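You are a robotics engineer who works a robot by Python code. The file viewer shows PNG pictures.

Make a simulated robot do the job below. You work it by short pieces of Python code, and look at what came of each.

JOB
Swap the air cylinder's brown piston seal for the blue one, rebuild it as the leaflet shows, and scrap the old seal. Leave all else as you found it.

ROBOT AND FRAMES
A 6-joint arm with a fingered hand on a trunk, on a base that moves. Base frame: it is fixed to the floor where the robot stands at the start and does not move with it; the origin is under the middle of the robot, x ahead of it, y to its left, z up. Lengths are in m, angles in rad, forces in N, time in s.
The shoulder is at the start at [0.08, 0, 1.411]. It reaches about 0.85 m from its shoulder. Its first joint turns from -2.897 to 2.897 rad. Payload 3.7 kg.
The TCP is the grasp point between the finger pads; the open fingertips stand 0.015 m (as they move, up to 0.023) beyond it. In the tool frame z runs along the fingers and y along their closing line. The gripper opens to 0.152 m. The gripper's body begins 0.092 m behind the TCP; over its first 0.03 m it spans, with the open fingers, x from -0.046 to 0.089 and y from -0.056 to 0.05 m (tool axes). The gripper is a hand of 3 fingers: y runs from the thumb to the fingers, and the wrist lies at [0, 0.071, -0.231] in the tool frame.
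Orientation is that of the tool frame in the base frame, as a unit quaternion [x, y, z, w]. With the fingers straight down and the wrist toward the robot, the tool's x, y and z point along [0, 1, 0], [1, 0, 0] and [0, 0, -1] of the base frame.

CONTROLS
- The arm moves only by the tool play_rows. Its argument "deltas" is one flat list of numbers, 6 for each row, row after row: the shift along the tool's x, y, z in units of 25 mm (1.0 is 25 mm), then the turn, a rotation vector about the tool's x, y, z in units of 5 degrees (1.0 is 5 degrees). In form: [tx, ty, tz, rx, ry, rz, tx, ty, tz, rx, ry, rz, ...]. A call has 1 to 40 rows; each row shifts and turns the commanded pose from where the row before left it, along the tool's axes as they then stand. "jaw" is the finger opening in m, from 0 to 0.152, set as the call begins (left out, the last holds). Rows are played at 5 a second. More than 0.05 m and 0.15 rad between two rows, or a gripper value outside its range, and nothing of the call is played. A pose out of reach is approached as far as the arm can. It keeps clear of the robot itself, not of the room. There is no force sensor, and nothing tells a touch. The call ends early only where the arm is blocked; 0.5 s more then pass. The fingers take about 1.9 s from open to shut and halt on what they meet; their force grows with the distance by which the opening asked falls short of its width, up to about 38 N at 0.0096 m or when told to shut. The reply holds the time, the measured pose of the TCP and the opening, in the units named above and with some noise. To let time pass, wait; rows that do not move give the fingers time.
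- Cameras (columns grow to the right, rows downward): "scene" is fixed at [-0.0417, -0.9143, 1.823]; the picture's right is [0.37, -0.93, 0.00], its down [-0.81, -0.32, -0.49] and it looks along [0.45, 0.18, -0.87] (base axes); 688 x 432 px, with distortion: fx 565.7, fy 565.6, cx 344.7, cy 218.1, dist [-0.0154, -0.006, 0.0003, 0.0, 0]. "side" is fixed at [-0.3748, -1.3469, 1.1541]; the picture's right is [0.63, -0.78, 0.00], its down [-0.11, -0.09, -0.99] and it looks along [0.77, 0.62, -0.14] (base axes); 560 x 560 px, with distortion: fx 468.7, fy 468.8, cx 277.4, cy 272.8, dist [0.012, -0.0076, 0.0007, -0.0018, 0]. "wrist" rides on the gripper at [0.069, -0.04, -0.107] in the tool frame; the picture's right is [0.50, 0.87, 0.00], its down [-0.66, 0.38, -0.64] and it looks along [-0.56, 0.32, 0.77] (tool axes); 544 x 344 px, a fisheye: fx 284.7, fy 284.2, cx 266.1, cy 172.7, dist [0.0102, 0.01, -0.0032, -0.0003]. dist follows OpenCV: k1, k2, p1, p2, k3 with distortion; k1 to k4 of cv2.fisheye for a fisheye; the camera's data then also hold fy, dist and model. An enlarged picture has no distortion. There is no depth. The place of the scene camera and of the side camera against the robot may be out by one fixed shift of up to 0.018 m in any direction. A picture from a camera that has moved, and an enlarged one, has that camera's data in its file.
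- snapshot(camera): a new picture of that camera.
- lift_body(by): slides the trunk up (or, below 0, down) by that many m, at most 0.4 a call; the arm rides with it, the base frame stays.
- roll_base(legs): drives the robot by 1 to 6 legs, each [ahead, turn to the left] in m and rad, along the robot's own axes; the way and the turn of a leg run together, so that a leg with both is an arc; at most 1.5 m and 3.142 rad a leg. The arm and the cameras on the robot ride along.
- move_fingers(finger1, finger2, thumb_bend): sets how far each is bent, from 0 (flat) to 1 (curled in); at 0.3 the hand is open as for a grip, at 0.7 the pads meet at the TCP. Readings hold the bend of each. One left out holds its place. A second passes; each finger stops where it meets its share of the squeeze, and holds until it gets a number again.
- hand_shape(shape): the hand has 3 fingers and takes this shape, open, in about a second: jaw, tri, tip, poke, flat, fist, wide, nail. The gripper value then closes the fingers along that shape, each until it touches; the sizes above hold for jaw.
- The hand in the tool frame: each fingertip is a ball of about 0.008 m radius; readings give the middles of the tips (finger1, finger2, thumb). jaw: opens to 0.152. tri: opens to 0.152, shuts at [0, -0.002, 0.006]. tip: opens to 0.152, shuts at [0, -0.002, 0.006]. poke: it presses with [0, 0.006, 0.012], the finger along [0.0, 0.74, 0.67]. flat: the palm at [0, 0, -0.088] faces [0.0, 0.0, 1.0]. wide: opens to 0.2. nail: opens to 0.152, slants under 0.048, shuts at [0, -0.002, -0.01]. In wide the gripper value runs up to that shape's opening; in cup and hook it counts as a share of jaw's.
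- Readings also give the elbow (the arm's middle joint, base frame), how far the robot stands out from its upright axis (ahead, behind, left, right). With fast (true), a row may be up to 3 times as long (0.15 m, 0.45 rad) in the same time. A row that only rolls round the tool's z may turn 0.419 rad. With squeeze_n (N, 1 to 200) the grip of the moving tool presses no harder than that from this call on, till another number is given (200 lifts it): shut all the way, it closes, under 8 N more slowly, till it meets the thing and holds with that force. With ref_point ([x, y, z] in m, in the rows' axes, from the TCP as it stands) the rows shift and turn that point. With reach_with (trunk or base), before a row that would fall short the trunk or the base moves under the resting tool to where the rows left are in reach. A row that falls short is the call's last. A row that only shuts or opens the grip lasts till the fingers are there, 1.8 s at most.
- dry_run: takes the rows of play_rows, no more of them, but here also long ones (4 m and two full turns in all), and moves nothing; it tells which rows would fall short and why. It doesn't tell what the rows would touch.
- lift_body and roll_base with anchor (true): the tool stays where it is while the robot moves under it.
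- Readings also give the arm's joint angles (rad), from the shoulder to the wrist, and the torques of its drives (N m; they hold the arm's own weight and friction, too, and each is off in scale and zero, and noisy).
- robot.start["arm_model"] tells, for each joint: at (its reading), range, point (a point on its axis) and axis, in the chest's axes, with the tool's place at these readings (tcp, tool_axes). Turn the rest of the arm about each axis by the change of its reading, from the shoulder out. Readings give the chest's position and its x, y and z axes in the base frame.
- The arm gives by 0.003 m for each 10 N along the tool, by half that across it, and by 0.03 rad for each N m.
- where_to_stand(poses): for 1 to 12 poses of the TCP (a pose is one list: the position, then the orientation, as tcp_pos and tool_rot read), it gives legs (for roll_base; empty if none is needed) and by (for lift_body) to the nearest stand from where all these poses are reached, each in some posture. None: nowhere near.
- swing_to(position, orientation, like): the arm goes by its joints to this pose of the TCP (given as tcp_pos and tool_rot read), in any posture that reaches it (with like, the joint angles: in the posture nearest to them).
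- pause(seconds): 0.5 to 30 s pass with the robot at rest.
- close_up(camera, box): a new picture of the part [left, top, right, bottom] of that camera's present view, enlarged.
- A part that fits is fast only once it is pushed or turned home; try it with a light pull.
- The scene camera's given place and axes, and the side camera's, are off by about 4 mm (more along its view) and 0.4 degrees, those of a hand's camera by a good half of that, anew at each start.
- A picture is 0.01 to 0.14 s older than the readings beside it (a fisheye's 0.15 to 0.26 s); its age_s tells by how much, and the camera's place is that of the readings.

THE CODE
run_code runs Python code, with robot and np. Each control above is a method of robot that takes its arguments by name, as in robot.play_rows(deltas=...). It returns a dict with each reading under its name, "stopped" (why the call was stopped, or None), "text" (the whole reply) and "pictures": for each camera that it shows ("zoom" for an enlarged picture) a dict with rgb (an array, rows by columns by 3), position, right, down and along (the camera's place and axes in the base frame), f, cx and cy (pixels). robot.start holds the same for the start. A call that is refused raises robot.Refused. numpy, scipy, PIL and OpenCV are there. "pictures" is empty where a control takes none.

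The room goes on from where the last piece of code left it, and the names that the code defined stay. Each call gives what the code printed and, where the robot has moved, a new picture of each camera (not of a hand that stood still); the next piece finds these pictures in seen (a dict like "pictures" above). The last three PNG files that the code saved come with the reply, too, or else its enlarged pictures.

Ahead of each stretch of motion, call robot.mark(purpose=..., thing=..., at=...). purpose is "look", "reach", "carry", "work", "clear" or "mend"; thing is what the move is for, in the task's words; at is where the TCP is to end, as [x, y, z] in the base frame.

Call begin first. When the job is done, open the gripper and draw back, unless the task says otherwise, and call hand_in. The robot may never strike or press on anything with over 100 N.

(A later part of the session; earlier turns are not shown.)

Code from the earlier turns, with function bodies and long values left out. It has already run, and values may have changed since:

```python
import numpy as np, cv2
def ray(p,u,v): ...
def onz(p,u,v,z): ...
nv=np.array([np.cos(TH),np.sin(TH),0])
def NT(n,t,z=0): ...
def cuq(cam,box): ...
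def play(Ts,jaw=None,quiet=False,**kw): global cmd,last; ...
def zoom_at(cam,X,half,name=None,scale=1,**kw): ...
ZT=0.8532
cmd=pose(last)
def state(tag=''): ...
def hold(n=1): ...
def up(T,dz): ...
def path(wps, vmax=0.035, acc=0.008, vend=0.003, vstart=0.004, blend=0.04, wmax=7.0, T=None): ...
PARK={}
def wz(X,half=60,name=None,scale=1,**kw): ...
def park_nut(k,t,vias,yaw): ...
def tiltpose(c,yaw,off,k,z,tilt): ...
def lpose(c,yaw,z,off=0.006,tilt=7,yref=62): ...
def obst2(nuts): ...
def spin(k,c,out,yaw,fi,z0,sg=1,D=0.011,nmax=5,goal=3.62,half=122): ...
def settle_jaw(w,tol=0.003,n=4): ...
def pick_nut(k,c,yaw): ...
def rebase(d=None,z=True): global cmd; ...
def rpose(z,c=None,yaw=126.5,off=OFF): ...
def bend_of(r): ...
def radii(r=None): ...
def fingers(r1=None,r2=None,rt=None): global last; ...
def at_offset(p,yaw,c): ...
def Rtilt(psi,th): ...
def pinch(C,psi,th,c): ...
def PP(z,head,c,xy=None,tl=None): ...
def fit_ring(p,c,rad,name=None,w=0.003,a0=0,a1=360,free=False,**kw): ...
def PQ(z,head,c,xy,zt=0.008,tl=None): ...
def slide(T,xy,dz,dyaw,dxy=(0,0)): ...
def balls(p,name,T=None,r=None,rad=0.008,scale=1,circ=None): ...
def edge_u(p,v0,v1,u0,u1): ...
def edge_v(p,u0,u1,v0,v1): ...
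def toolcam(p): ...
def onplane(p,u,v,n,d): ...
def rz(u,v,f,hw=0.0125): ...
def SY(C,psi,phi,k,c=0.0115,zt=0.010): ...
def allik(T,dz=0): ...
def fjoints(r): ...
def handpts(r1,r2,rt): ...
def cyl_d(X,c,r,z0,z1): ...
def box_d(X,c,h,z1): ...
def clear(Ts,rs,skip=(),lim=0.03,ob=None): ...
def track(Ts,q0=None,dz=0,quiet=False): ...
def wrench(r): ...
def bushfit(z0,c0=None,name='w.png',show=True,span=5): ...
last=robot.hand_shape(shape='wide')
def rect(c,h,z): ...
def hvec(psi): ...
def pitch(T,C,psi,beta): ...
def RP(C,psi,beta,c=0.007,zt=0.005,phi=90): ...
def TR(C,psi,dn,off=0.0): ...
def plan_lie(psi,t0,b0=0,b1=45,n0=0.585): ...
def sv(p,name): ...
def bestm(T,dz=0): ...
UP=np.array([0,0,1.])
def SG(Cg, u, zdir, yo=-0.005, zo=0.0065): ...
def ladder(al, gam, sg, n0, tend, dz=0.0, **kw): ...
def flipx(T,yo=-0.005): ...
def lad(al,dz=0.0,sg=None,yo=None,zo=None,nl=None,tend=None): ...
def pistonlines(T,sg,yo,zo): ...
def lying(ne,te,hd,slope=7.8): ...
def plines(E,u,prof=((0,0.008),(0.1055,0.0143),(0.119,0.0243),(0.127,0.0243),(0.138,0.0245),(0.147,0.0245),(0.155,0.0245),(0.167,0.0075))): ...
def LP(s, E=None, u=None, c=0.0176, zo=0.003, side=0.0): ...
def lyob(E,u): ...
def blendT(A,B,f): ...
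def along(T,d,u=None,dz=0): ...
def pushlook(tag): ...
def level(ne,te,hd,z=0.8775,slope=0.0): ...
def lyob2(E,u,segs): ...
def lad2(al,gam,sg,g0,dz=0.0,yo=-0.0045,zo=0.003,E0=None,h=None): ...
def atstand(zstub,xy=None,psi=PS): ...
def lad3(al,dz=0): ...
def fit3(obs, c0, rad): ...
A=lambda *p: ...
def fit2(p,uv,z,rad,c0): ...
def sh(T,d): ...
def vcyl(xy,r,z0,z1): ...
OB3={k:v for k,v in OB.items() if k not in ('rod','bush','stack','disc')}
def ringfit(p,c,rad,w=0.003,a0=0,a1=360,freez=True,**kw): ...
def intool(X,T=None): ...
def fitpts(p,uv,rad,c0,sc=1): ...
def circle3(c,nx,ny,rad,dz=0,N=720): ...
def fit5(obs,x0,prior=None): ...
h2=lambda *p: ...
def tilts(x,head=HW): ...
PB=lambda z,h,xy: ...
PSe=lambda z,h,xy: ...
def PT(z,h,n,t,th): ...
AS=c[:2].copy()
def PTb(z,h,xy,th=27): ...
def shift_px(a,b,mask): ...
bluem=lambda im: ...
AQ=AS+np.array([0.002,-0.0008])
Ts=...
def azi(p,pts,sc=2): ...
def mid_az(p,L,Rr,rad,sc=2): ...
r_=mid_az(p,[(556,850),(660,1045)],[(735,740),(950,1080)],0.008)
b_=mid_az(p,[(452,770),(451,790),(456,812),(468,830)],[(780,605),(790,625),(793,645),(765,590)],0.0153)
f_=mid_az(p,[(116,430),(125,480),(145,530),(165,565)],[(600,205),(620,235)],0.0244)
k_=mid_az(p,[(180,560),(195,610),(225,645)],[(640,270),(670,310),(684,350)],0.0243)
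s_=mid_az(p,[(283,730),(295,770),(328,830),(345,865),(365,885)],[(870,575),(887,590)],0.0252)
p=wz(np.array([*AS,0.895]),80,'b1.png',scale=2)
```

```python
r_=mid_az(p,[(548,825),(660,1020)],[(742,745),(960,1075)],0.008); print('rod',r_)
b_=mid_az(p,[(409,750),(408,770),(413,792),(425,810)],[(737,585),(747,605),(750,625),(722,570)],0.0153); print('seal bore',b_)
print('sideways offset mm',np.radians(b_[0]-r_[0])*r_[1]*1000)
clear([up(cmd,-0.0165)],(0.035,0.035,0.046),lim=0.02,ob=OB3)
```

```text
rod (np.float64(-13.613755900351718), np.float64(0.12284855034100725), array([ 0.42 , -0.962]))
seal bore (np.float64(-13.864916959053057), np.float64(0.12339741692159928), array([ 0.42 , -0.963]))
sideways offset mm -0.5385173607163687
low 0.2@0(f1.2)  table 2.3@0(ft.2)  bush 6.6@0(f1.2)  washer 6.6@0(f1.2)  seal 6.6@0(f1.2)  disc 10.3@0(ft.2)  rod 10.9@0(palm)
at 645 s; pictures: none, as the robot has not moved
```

```python
play(path([(sh(cmd,0.0004*hvec(100)-0.0140*UP),0.003)],vstart=0.002,vend=0.002)); state('blue seated?'); print(last['fingertips'])
p=wz(np.array([*AS,0.89]),80,'b1.png',scale=2)
qd=zoom_at('side',np.array([*AS,0.888]),22,'b3.png')
```

```text
t 646.4 tcp [ 0.403 -0.968  0.894] yaw 18.39 err mm [0.1 1.3 1.7] deg [ 0.33 -0.46 -0.03] w 0.0541 bend [0.57, 0.55, 0.5] chest z 1.4553 stop None
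blue seated? cam-cmd mm [-1.6  2.   0.4] [ 0.46 -0.36  0.07] | read-cmd [0.1 1.3 1.7] [ 0.33 -0.46 -0.03] | grip c [-1.9 -6.8] dia 62.3 tipz [0.006 0.005 0.006] tq [1.51, 17.83, -0.23, 4.35, -0.31, 0.35, 0.46]
[[0.0289, 0.0174, 0.0062], [-0.0324, 0.0178, 0.0051], [0.0002, -0.0459, 0.0061]]
at 646 s; pictures: scene, wrist, side, b1.png, b3.png
```

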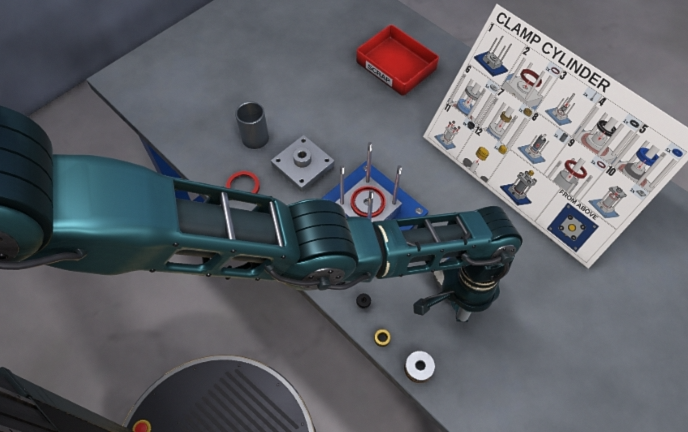

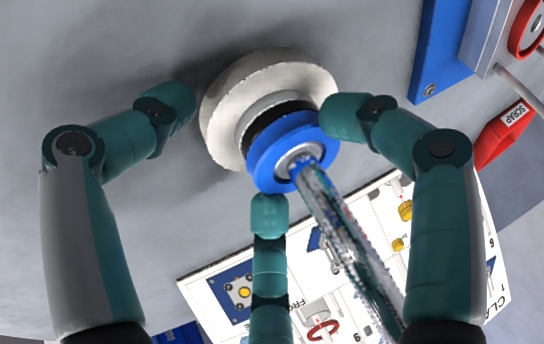

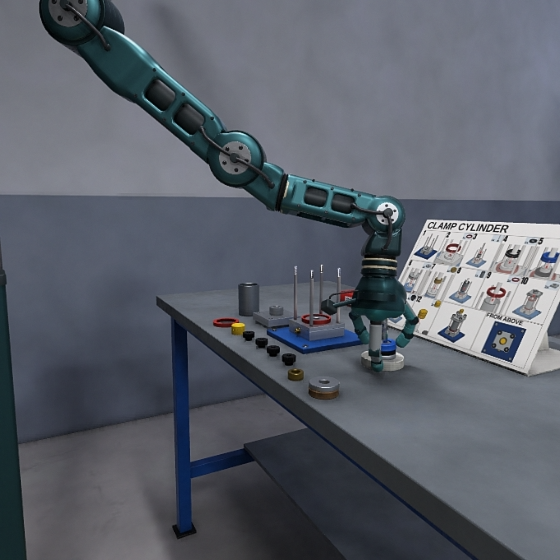

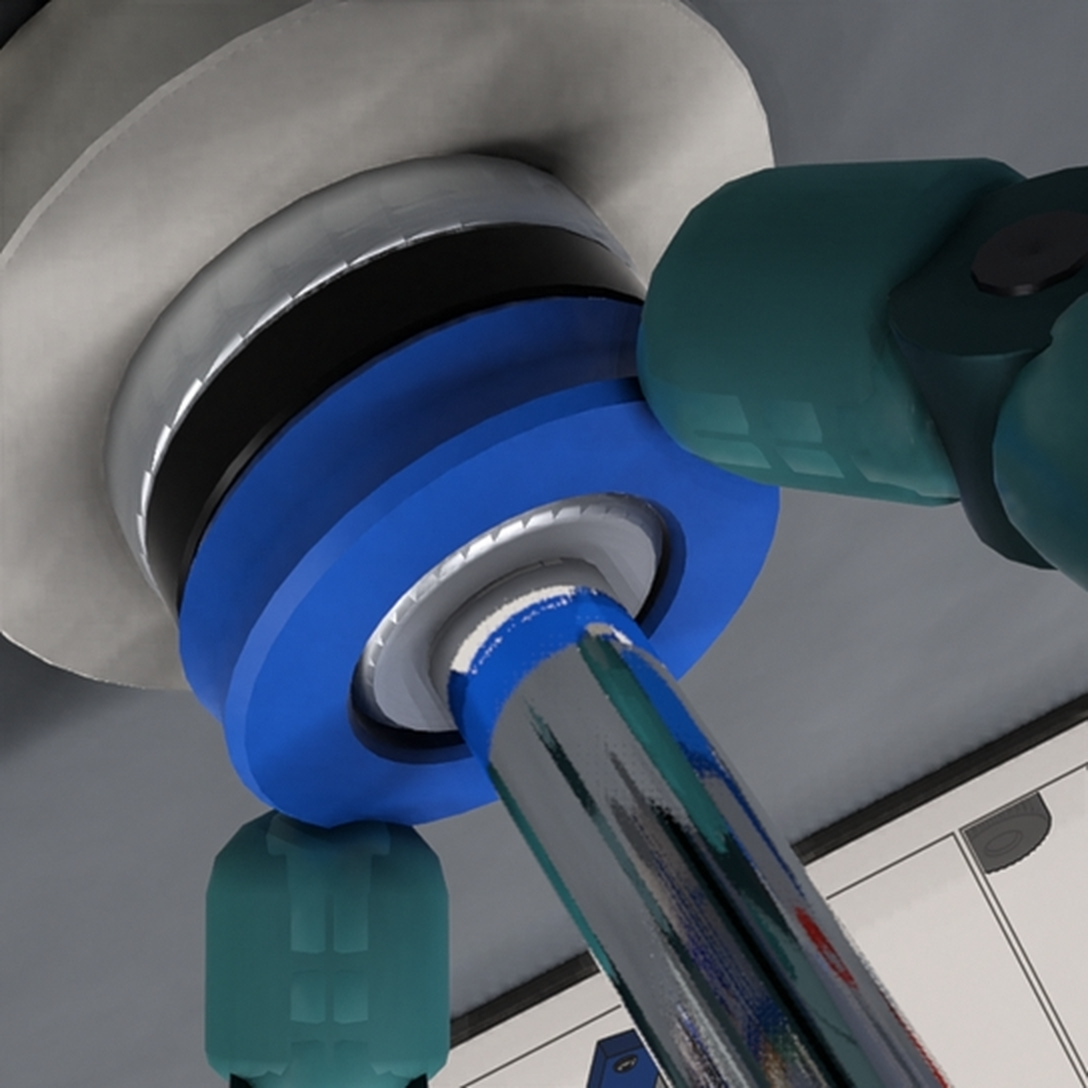

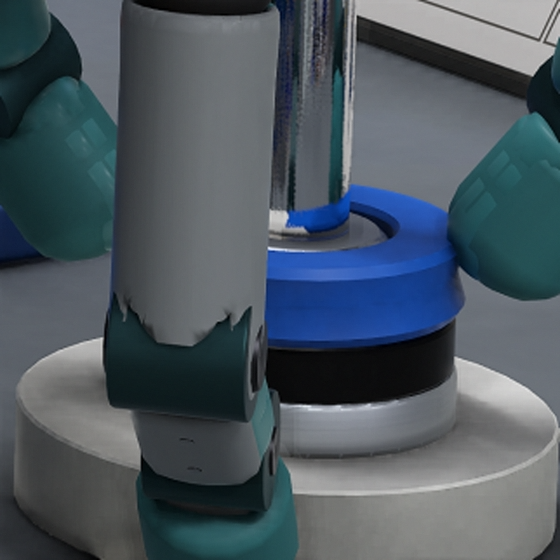

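```python
WC=PARK['washerc']; OB3['seal']=vcyl(AS,0.0255,0.8853,0.8965)
PWa=lambda z,h,xy: PQ(z,h,0.0170,xy,zt=0.0065)
Pk=PWa(0.8695,22,WC)
Ts=path([sh(cmd,0.020*UP-0.004*hvec(18.5)),PWa(0.925,34,NT(0.70,-0.755)[:2]),PWa(0.905,24,WC+0.012*nv[:2]),(up(Pk,0.014),0.012)],vmax=0.03,wmax=6,acc=0.006,blend=[0.01,0.04,0.02],vend=0.004); track(Ts); clear(Ts[1:],(0.05,0.05,0.05),lim=0.03,ob=OB3)
robot.mark(purpose='reach',thing='grey washer',at=list(Pk[:3,3]))
play(hold(2)+Ts,jaw=0.084); state('above washer')
cir=[([*WC,0.8725],0.024,(255,0,0))]
p=wz(np.array([*WC,0.868]),70,'b1.png',circ=cir,scale=2)
qq=zoom_at('scene',np.array([*AS,0.93]),40); c,r_,e,n_=fit_ring(qq,[*AS,0.8686],0.04); print('stand',c,e,n_); AS=c[:2].copy()
qd=zoom_at('side',np.array([*AS,0.885]),20,'b3.png',circ=[([*AS,0.8965],0.0238),([*AS,0.8686],0.04,(0,255,0))])
qe=zoom_at('side',np.array([*WC,0.872]),30); balls(qe,'b2.png',circ=cir)
```

```text
rows 12 min margin 0.24 @7 max jump 0.13 min |q6| 1.44 end q [ 0.963  0.277  0.     1.359 -0.219 -1.701 -1.295]
pseal -0.4@6(ft.2)  table 3.5@9(ft.2)  rod 16.4@0(palm)  seal 17.7@0(f1.2)  disc 22.4@0(ft.2)  pbush 22.8@10(f1.2)  bush 26.4@0(f1.2)  washer 26.4@0(f1.2)  low 27.4@0(f1.2)
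t 650.5 tcp [ 0.211 -0.954  0.879] yaw -1.49 err mm [-1.8  0.4 -2.3] deg [-0.06 -0.56 -0.01] w 0.084 bend [0.48, 0.48, 0.48] chest z 1.4553 stop None
above washer cam-cmd mm [-0.3  1.9 -1.4] [ 0.04 -0.39  0.16] | read-cmd [-1.8  0.4 -2.3] [-0.06 -0.56 -0.01] | grip c [ 0.1 -1.3] dia 84.6 tipz [0.006 0.006 0.005] tq [0.23, 11.83, 0.12, 5.0, -0.2, -0.16, 0.23]
stand [ 0.422 -0.962  0.869] 5.946095031334614e-05 67
at 651 s; pictures: scene, wrist, side, b1.png, b3.png, b2.png
```

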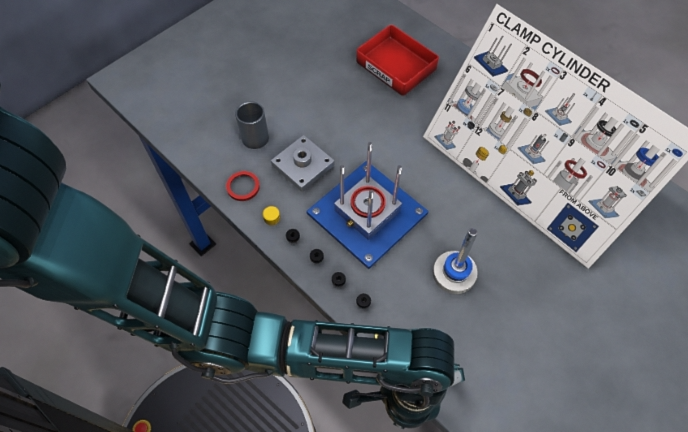

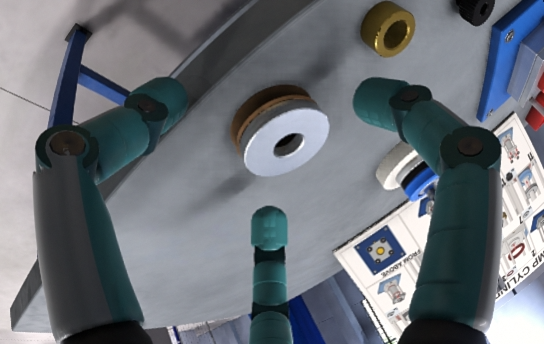

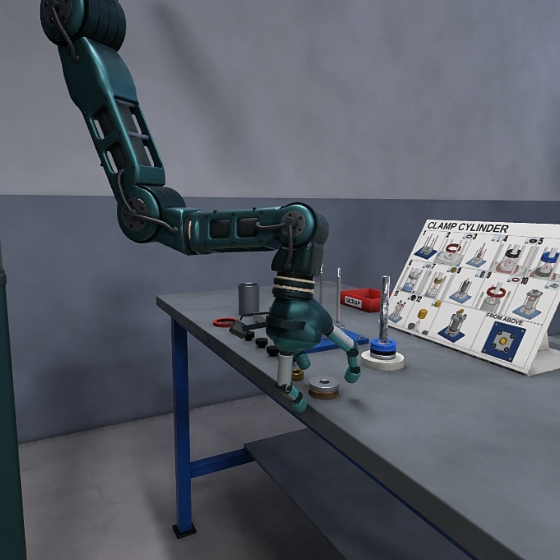

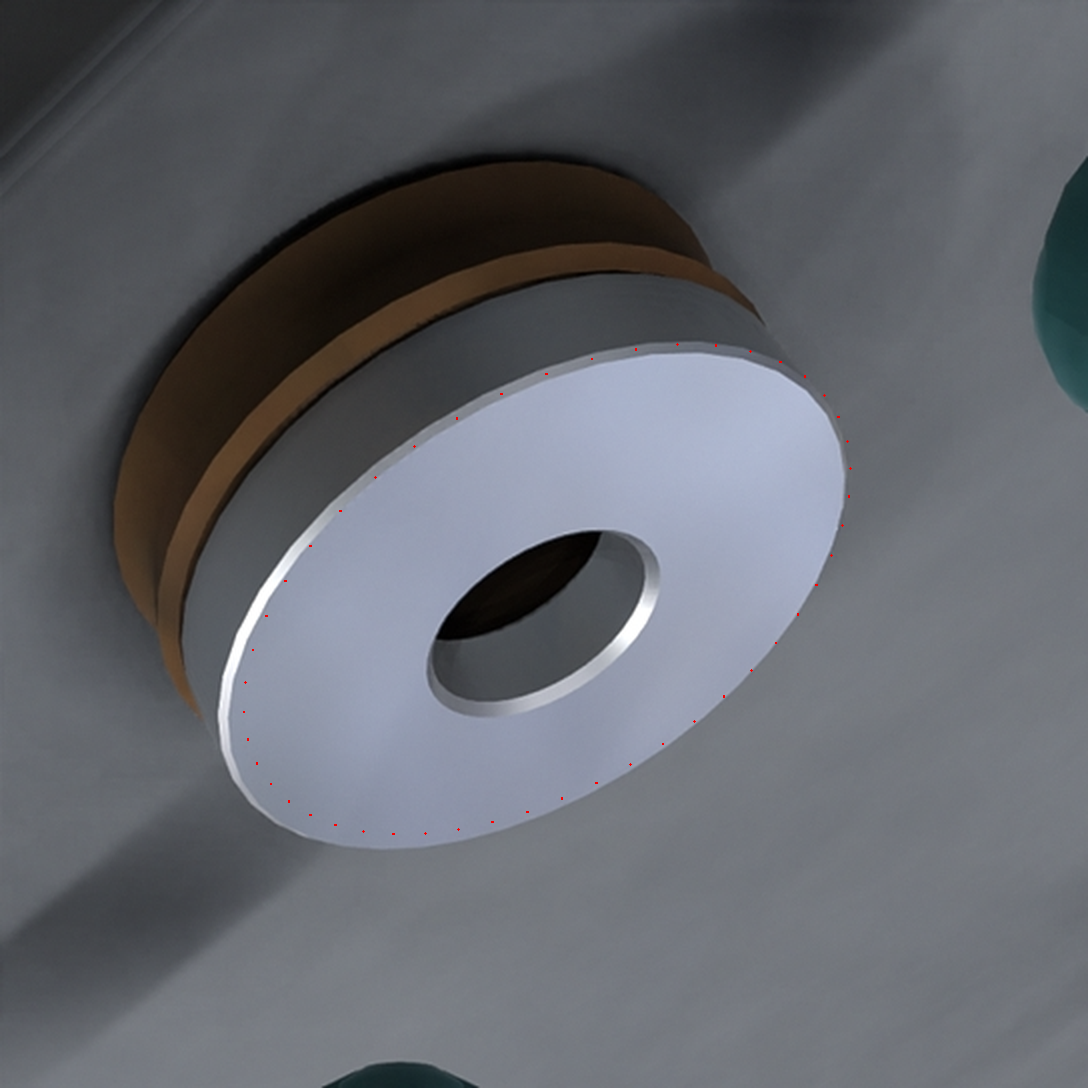

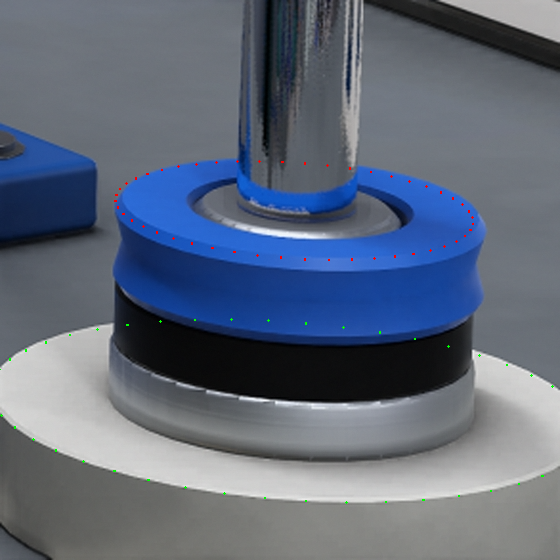

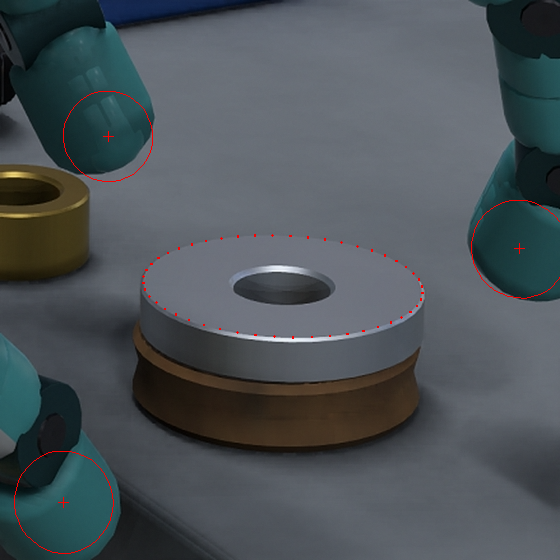

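```python
cw,res=fitpts(p,[(218,720),(243,620),(310,525),(420,440),(550,372),(690,342),(790,366),(847,470),(830,560),(740,690),(560,810),(400,849),(270,818)],0.0243,[*WC,0.873],2)
print(cw,np.round((cw[:2]-WC)*1000,1),res)
cw_=fit2(p,h2((218,720),(243,620),(310,525),(420,440),(550,372),(690,342),(790,366),(847,470),(830,560),(740,690),(560,810),(400,849),(270,818)),0.8722+0.0017,0.0245,WC); print(np.round((cw_[0]-WC)*1000,1),cw_[1])
Pk=PWa(0.8692,22,WC+np.array([-0.0005,-0.0015]))
play(path([(Pk,0.006)],vstart=0.003,acc=0.003,vend=0.002),jaw=0.080); state('at washer'); print(last['fingertips'])
p=wz((cmd@np.array([0,0.017,0.005,1]))[:3],80,'b1.png',scale=2,circ=cir)
qe=zoom_at('side',np.array([*WC,0.868]),30); balls(qe,'b2.png',circ=cir)
```

```text
[ 0.228 -0.954  0.875] [-2.9  0.7] [ 0.14  0.18  0.14 -0.45 -0.2   0.23  0.25 -0.18 -0.11  0.17  0.   -0.14 -0.06]
[-2.1  0.1] [ 0.15  0.19  0.15 -0.45 -0.19  0.24  0.26 -0.17 -0.1   0.19  0.02 -0.13 -0.05]
t 651.6 tcp [ 0.212 -0.955  0.867] yaw -1.44 err mm [ 0.2  0.5 -0.6] deg [ 0.08 -0.42  0.1 ] w 0.0793 bend [0.49, 0.49, 0.49] chest z 1.4553 stop None
at washer cam-cmd mm [0.7 1.9 0. ] [ 0.14 -0.39  0.15] | read-cmd [ 0.2  0.5 -0.6] [ 0.08 -0.42  0.1 ] | grip c [ 0.3 -0.7] dia 79.4 tipz [0.006 0.005 0.006] tq [0.66, 11.4, 0.09, 4.35, -0.14, 0.05, 0.21]
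[[0.0412, 0.0239, 0.0059], [-0.041, 0.0232, 0.0054], [-0.0002, -0.0484, 0.0059]]
at 652 s; pictures: scene, wrist, side, b1.png, b2.png
```

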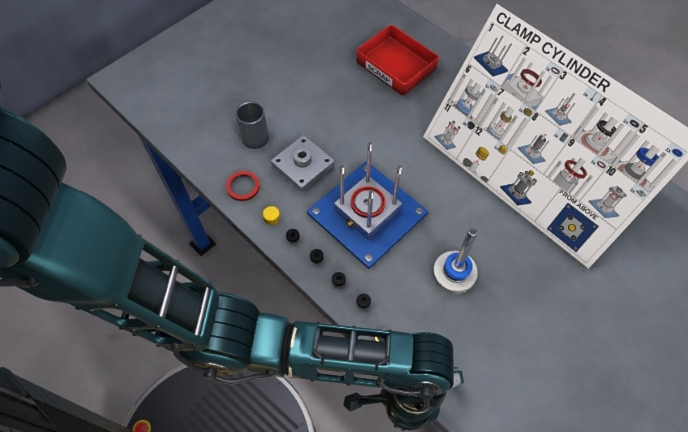

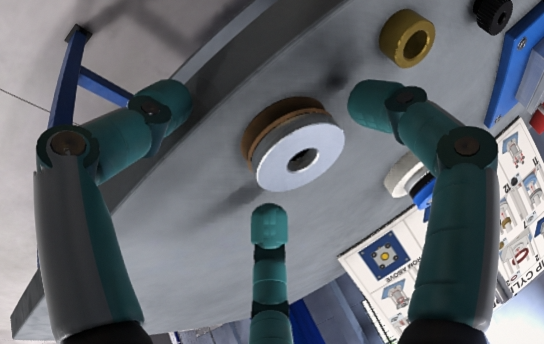

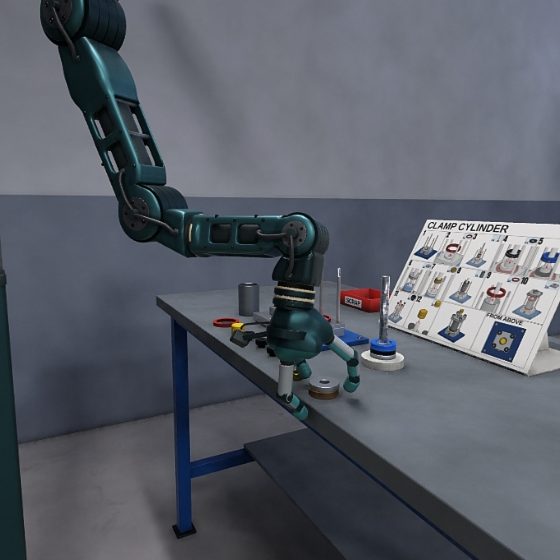

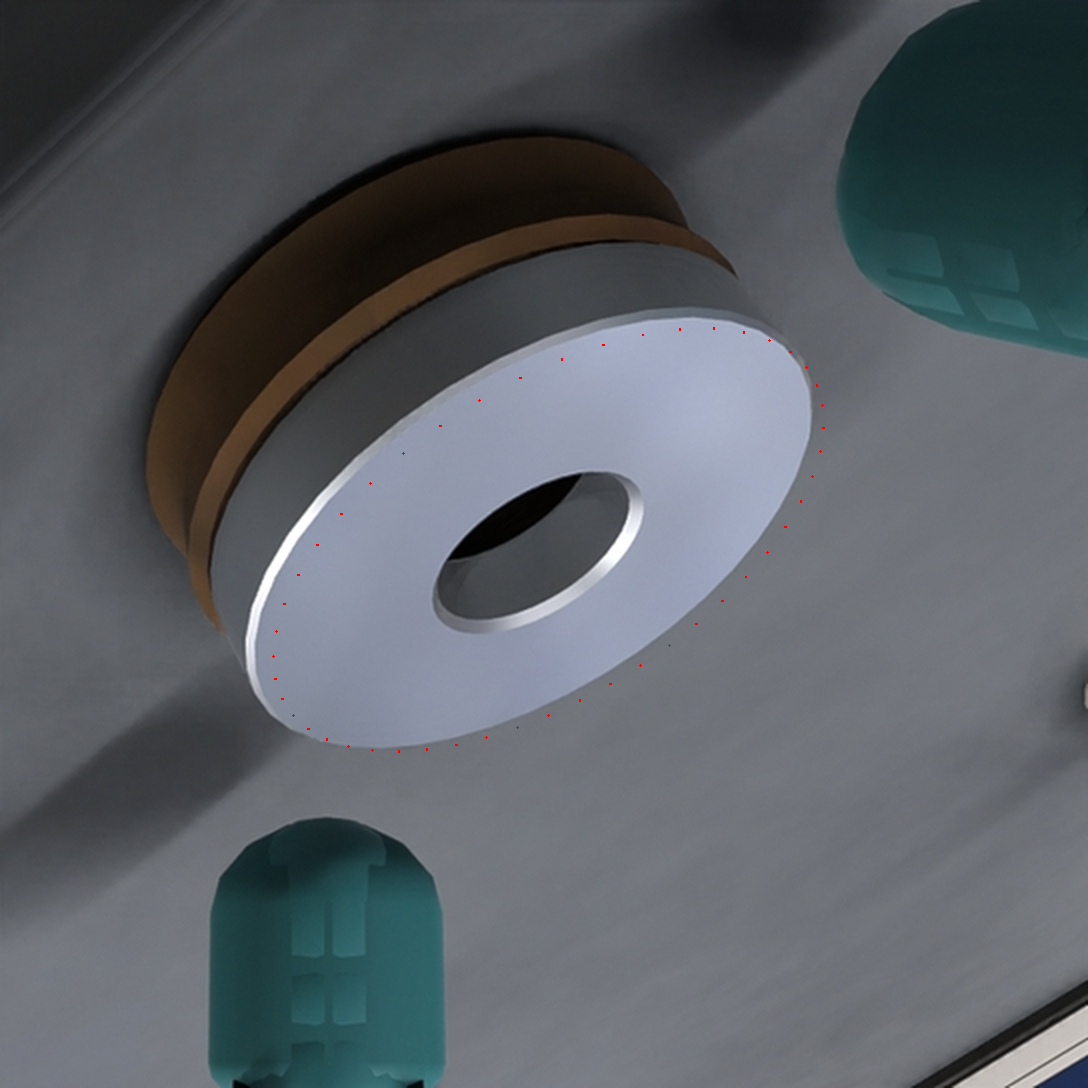

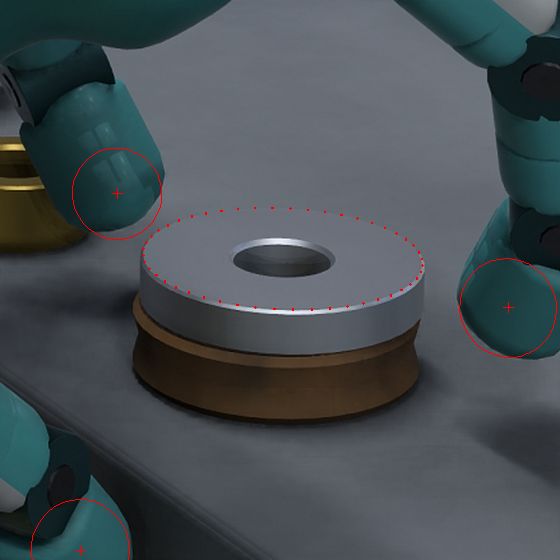

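```python
play(path([(sh(cmd,-0.0022*hvec(-1.5)-0.0008*UP),0.003)],vstart=0.002,vend=0.002),quiet=True); state('adj')
fingers(r1=0.030,r2=0.030); play(hold(1),quiet=True); print(last['fingertips'])
robot.mark(purpose='carry',thing='grey washer, onto the rod',at=list(PWa(0.901,42,AS)[:3,3]))
play(path([(up(cmd,0.012),0.005)],vstart=0.002,acc=0.003,vend=0.005)); print(last['fingertips']); state('washer up')
p=wz((cmd@np.array([0,0.017,0.005,1]))[:3],80,'b1.png',scale=2); pref=cuq('wrist',[230,90,360,220])
qe=zoom_at('side',np.array([*WC,0.874]),30); balls(qe,'b2.png',circ=cir)
```

```text
adj cam-cmd mm [ 0.2  3.4 -0.4] [ 0.03 -0.52  0.22] | read-cmd [ 0.5  1.5 -0.6] [ 0.06 -0.41  0.18] | grip c [ 0.3 -0.7] dia 79.4 tipz [0.006 0.005 0.006] tq [1.65, 11.44, -0.19, 4.29, -0.14, -0.02, 0.08]
t 653.3 bend [0.56, 0.56, 0.49] radii [0.034 0.035 0.048] z [0.007 0.007 0.006] None
[[0.0302, 0.0169, 0.0054], [-0.0303, 0.0171, 0.0068], [-0.0002, -0.0484, 0.0059]]
t 655.0 tcp [ 0.21  -0.957  0.877] yaw -1.31 err mm [ 0.2 -1.2 -1.6] deg [-0.1  -0.4   0.14] w 0.0574 bend [0.56, 0.56, 0.49] chest z 1.4553 stop None
[[0.0293, 0.0169, 0.0074], [-0.0292, 0.0165, 0.0066], [-0.0002, -0.0484, 0.0059]]
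washer up cam-cmd mm [-0.6  1.  -2.2] [-0.02 -0.44  0.14] | read-cmd [ 0.2 -1.2 -1.6] [-0.1  -0.4   0.14] | grip c [ 0.2 -9.3] dia 62.2 tipz [0.007 0.007 0.006] tq [1.16, 11.63, 0.03, 4.93, -0.08, -0.2, 0.03]
at 655 s; pictures: scene, wrist, side, b1.png, b2.png
```

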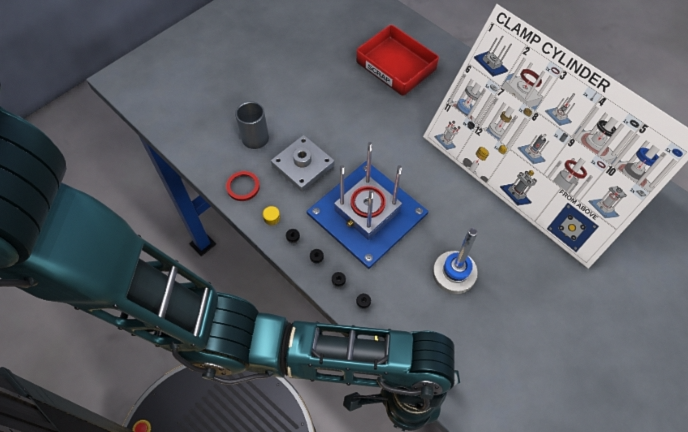

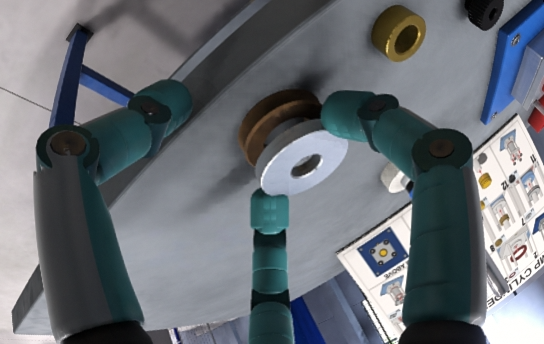

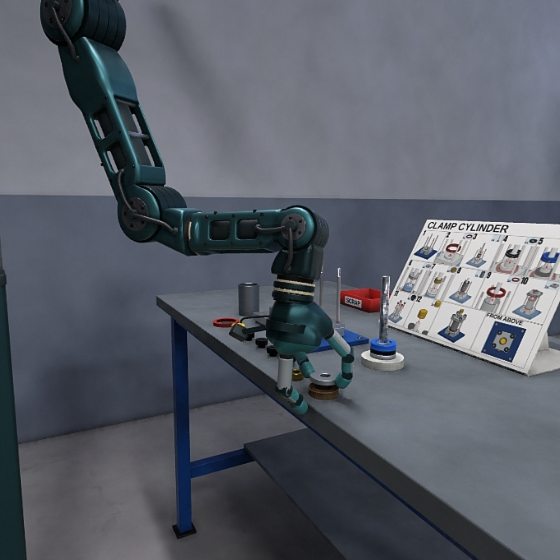

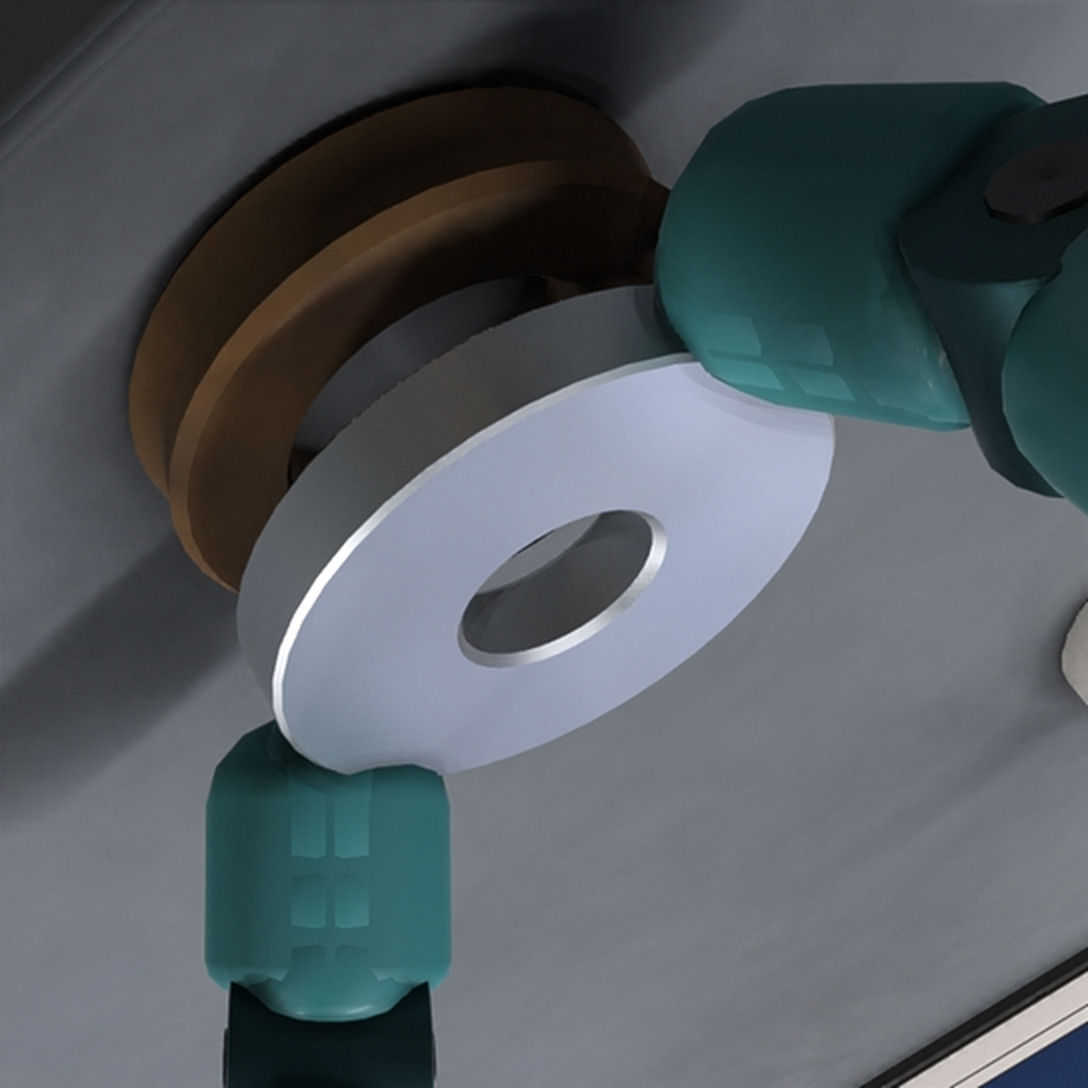

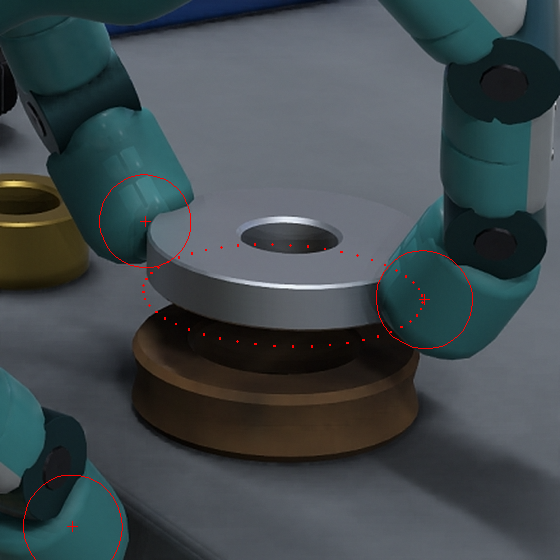

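```python
def clr(Ts,rs,skip=(),ob=None,lim=0.025):
    ob=ob or OB3; H,nm=handpts(*rs); res={}
    for i,T in enumerate(Ts):
        X=H[:,:3]@T[:3,:3].T+T[:3,3]
        for k,f in ob.items():
            if k in skip: continue
            d=f(X)-H[:,3]; j=int(np.argmin(d))
            if k not in res or d[j]<res[k][0]: res[k]=(d[j],i,nm[j])
    print('  '.join('%s %.1f@%d(%s)'%(k,v[0]*1000,v[1],v[2]) for k,v in sorted(res.items(),key=lambda t:t[1][0]) if v[0]<lim)); return min(v[0] for v in res.values())
xw,res=fit5([(p,h2((271,695),(295,610),(360,520),(460,440),(570,384),(690,352),(834,450),(800,530),(700,640),(560,735),(450,772),(300,755)),0.0245,-0.0004),(p,h2((237,610),(262,525),(330,435),(430,362),(540,305),(640,285)),0.0245,-0.0076)],[*WC,0.884,0,0])
print(np.round(xw[:3],4),tilts(xw,22),res,intool(xw[:3]))
OB3['pseal']=vcyl(WC-0.0015*nv[:2],0.0255,ZT,ZT+0.0112); PARK['sealc']=WC-0.0015*nv[:2]
Top=PWa(1.037,66,AS)
Ts=path([PWa(0.93,34,WC+0.004*nv[:2]),PWa(0.99,58,NT(0.665,-0.76)[:2]),PWa(1.042,66,NT(0.72,-0.735)[:2]),(Top,0.012)],vmax=0.03,wmax=6,acc=0.005,blend=[0.03,0.04,0.025],vstart=0.005,vend=0.002)
m=track(Ts); d=clr(Ts,(0.034,0.034,0.048))
for T in Ts[-8:]:
    b=(T@np.array([0,0.017,0.0065,1]))[:3]; print('%.1f/%.4f'%(1000*np.linalg.norm(b[:2]-AS),b[2]-0.004),end=' ')
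assert m>0.05 and d>0.003
play(Ts); print(last['fingertips']); state('washer over rod')
p=wz((cmd@np.array([0,0.017,0.010,1]))[:3],80,'b1.png',scale=2)
qd=zoom_at('side',np.array([*AS,1.028]),22,'b3.png')
qs=zoom_at('scene',np.array([*AS,1.03]),24,'b2.png',circ=[([*AS,1.0235],0.008,(0,255,0))])
```

```text
[ 0.229 -0.956  0.886] tilt toward heading 0.8, left 0.0 [-0.2  0.2 -1.3 -0.7  0.3  0.  -1.5  0.7  1.7 -0.7 -0.4 -0.6  1.2  0.1 -0.8  1.4 -0.2  0.5] [ 0.5 19.9  1.9]
rows 18 min margin 0.11 @11 max jump 0.07 min |q6| 1.70 end q [ 0.603  0.782  0.     1.054 -0.232 -1.804 -1.739]
table 4.8@0(ft.2)  rod 13.6@15(f2.2)  pseal 14.4@0(f1.2)
69.5/1.0249 56.9/1.0320 46.5/1.0350 35.8/1.0360 24.4/1.0352 13.0/1.0342 4.2/1.0334 0.0/1.0330 t 658.8 tcp [ 0.407 -0.974  1.034] yaw 42.48 err mm [-1.6  0.7 -0.7] deg [-0.07 -0.32 -0.15] w 0.0587 bend [0.55, 0.58, 0.49] chest z 1.4553 stop None
[[0.0324, 0.0172, 0.0069], [-0.0282, 0.0161, 0.0049], [-0.0002, -0.0484, 0.0059]]
washer over rod cam-cmd mm [-2.5  0.6 -0.8] [ 0.03 -0.3  -0.21] | read-cmd [-1.6  0.7 -0.7] [-0.07 -0.32 -0.15] | grip c [ 2.6 -8.9] dia 63.2 tipz [0.007 0.005 0.006] tq [1.32, 19.1, -0.05, 4.33, -0.16, -0.07, 0.2]
at 659 s; pictures: scene, wrist, side, b1.png, b3.png, b2.png
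```

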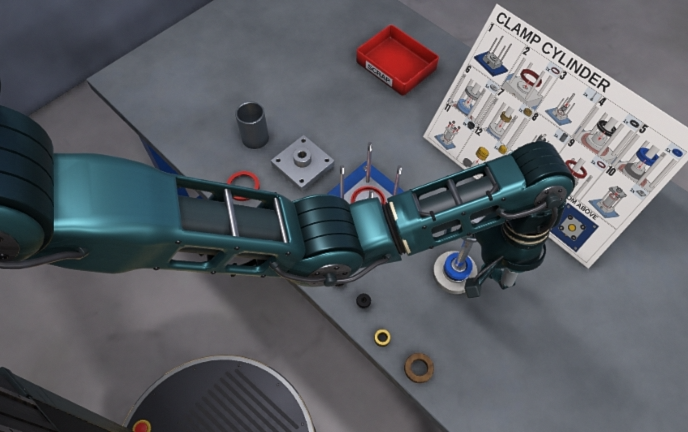

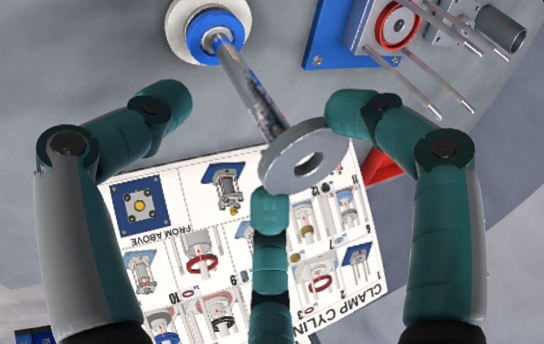

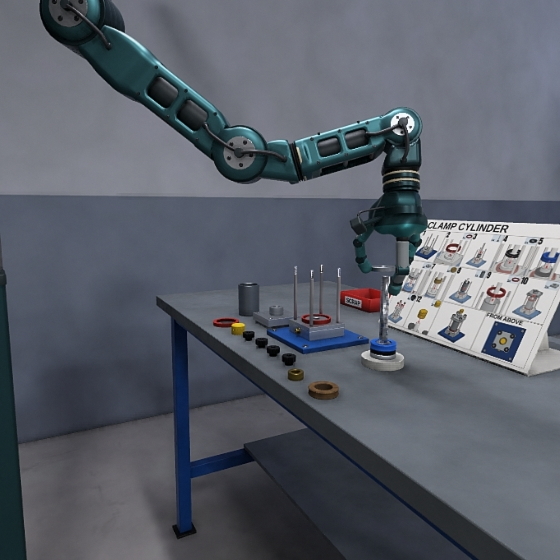

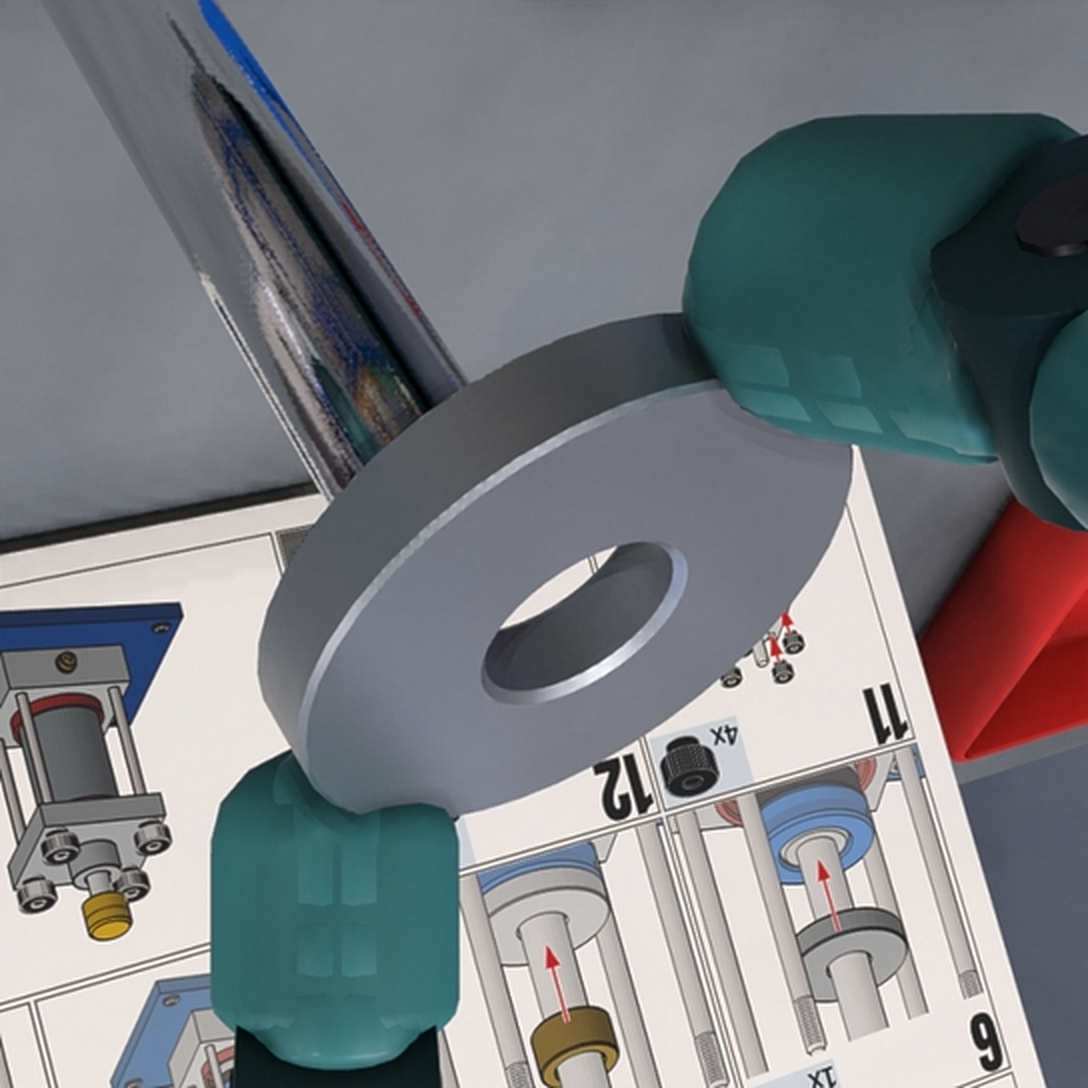

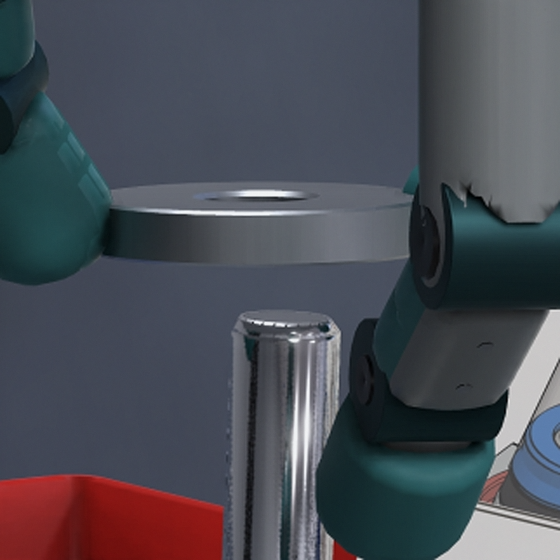

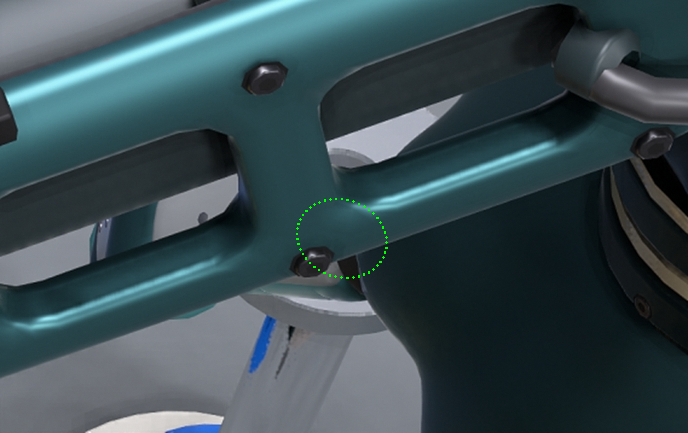

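```python
def offset2(pw,ringL,ringR,rodL,rodR,ps,ring_uv,rod_uv,rr=0.0095):
    r_=mid_az(pw,rodL,rodR,0.008); b_=mid_az(pw,ringL,ringR,rr)
    a1=np.radians(r_[0]); d1=np.radians(b_[0]-r_[0])*np.linalg.norm(AS-np.array(pw['position'])[:2])
    (s1,s0),o=azi(ps,[ring_uv,rod_uv],1); a2=np.radians(s0); d2=np.radians(s1-s0)*np.linalg.norm(AS-o[:2])
    M=np.array([[-np.sin(a1),np.cos(a1)],[-np.sin(a2),np.cos(a2)]]); d=np.linalg.solve(M,[d1,d2])
    print('wrist az %.1f left %.2f (D rod %.4f ring %.4f) | side az %.1f left %.2f | offset'%(r_[0],d1*1000,r_[1],b_[1],s0,d2*1000),np.round(d*1000,1),'cond %.1f'%np.linalg.cond(M)); return d
d=offset2(p,[(483,660),(484,680),(492,694)],[(680,552),(688,570),(668,544)],[(200,275),(325,495)],[(340,190),(465,382)],qd,(256,197),(287,321))
xw,res=fit5([(p,h2((297,730),(320,645),(385,555),(485,472),(595,415),(715,380),(853,470),(825,560),(725,675),(585,772),(470,812),(325,795)),0.0245,-0.0004),(p,h2((258,650),(285,560),(355,470),(455,392),(565,335),(670,313)),0.0245,-0.0076)],[*AS,1.04,0,0])
print(np.round(xw[:3],4),tilts(xw,66),res,intool(xw[:3]))
o,dr=ray(qs,342,168); print('scene: washer hole far edge',np.round((onz(qs,340,148,1.0405)[:2]-AS)*1000,1),'near rim',np.round((onz(qs,345,313,1.0405)[:2]-AS)*1000,1))
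```

```text
wrist az 8.5 left 5.03 (D rod 0.1277 ring 0.1288) | side az 25.8 left 5.07 | offset [-1.6  4.8] cond 6.6
[ 0.421 -0.96   1.043] tilt toward heading 1.1, left 1.1 [ 0.5 -0.2 -0.9 -0.5  1.  -0.2 -0.  -0.2  0.9 -0.5 -0.1 -0.3  0.3 -0.4  0.   1.  -0.2 -0.4] [ 1.9 20.5  1.8]
scene: washer hole far edge [7.6 5.9] near rim [-23.9  -3.6]
at 659 s; pictures: none, as the robot has not moved
```

```python
play(path([(sh(cmd,[0.0015,-0.0048,-0.0072]),0.004)],vstart=0.002,vend=0.002)); state('washer near rod'); print(last['fingertips'])
p=wz((cmd@np.array([0,0.017,0.010,1]))[:3],80,'b1.png',scale=2)
qd=zoom_at('side',np.array([*AS,1.028]),22,'b3.png')
qs=zoom_at('scene',np.array([*AS,1.03]),24,'b2.png',circ=[([*AS,1.0335],0.0095,(0,255,0)),([*AS,1.0335],0.0243,(255,0,0))])
```

```text
t 659.7 tcp [ 0.408 -0.979  1.028] yaw 42.51 err mm [-2.1  0.7  0.2] deg [-0.12 -0.42 -0.18] w 0.0587 bend [0.55, 0.58, 0.49] chest z 1.4553 stop None
washer near rod cam-cmd mm [-2.2  1.5 -0.7] [ 0.06 -0.35 -0.14] | read-cmd [-2.1  0.7  0.2] [-0.12 -0.42 -0.18] | grip c [ 2.6 -8.9] dia 63.2 tipz [0.007 0.005 0.006] tq [1.32, 18.42, -0.32, 5.2, -0.15, 0.03, 0.13]
[[0.0324, 0.0172, 0.0069], [-0.0282, 0.0161, 0.0049], [-0.0002, -0.0484, 0.0059]]
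at 660 s; pictures: scene, wrist, side, b1.png, b3.png, b2.png
```

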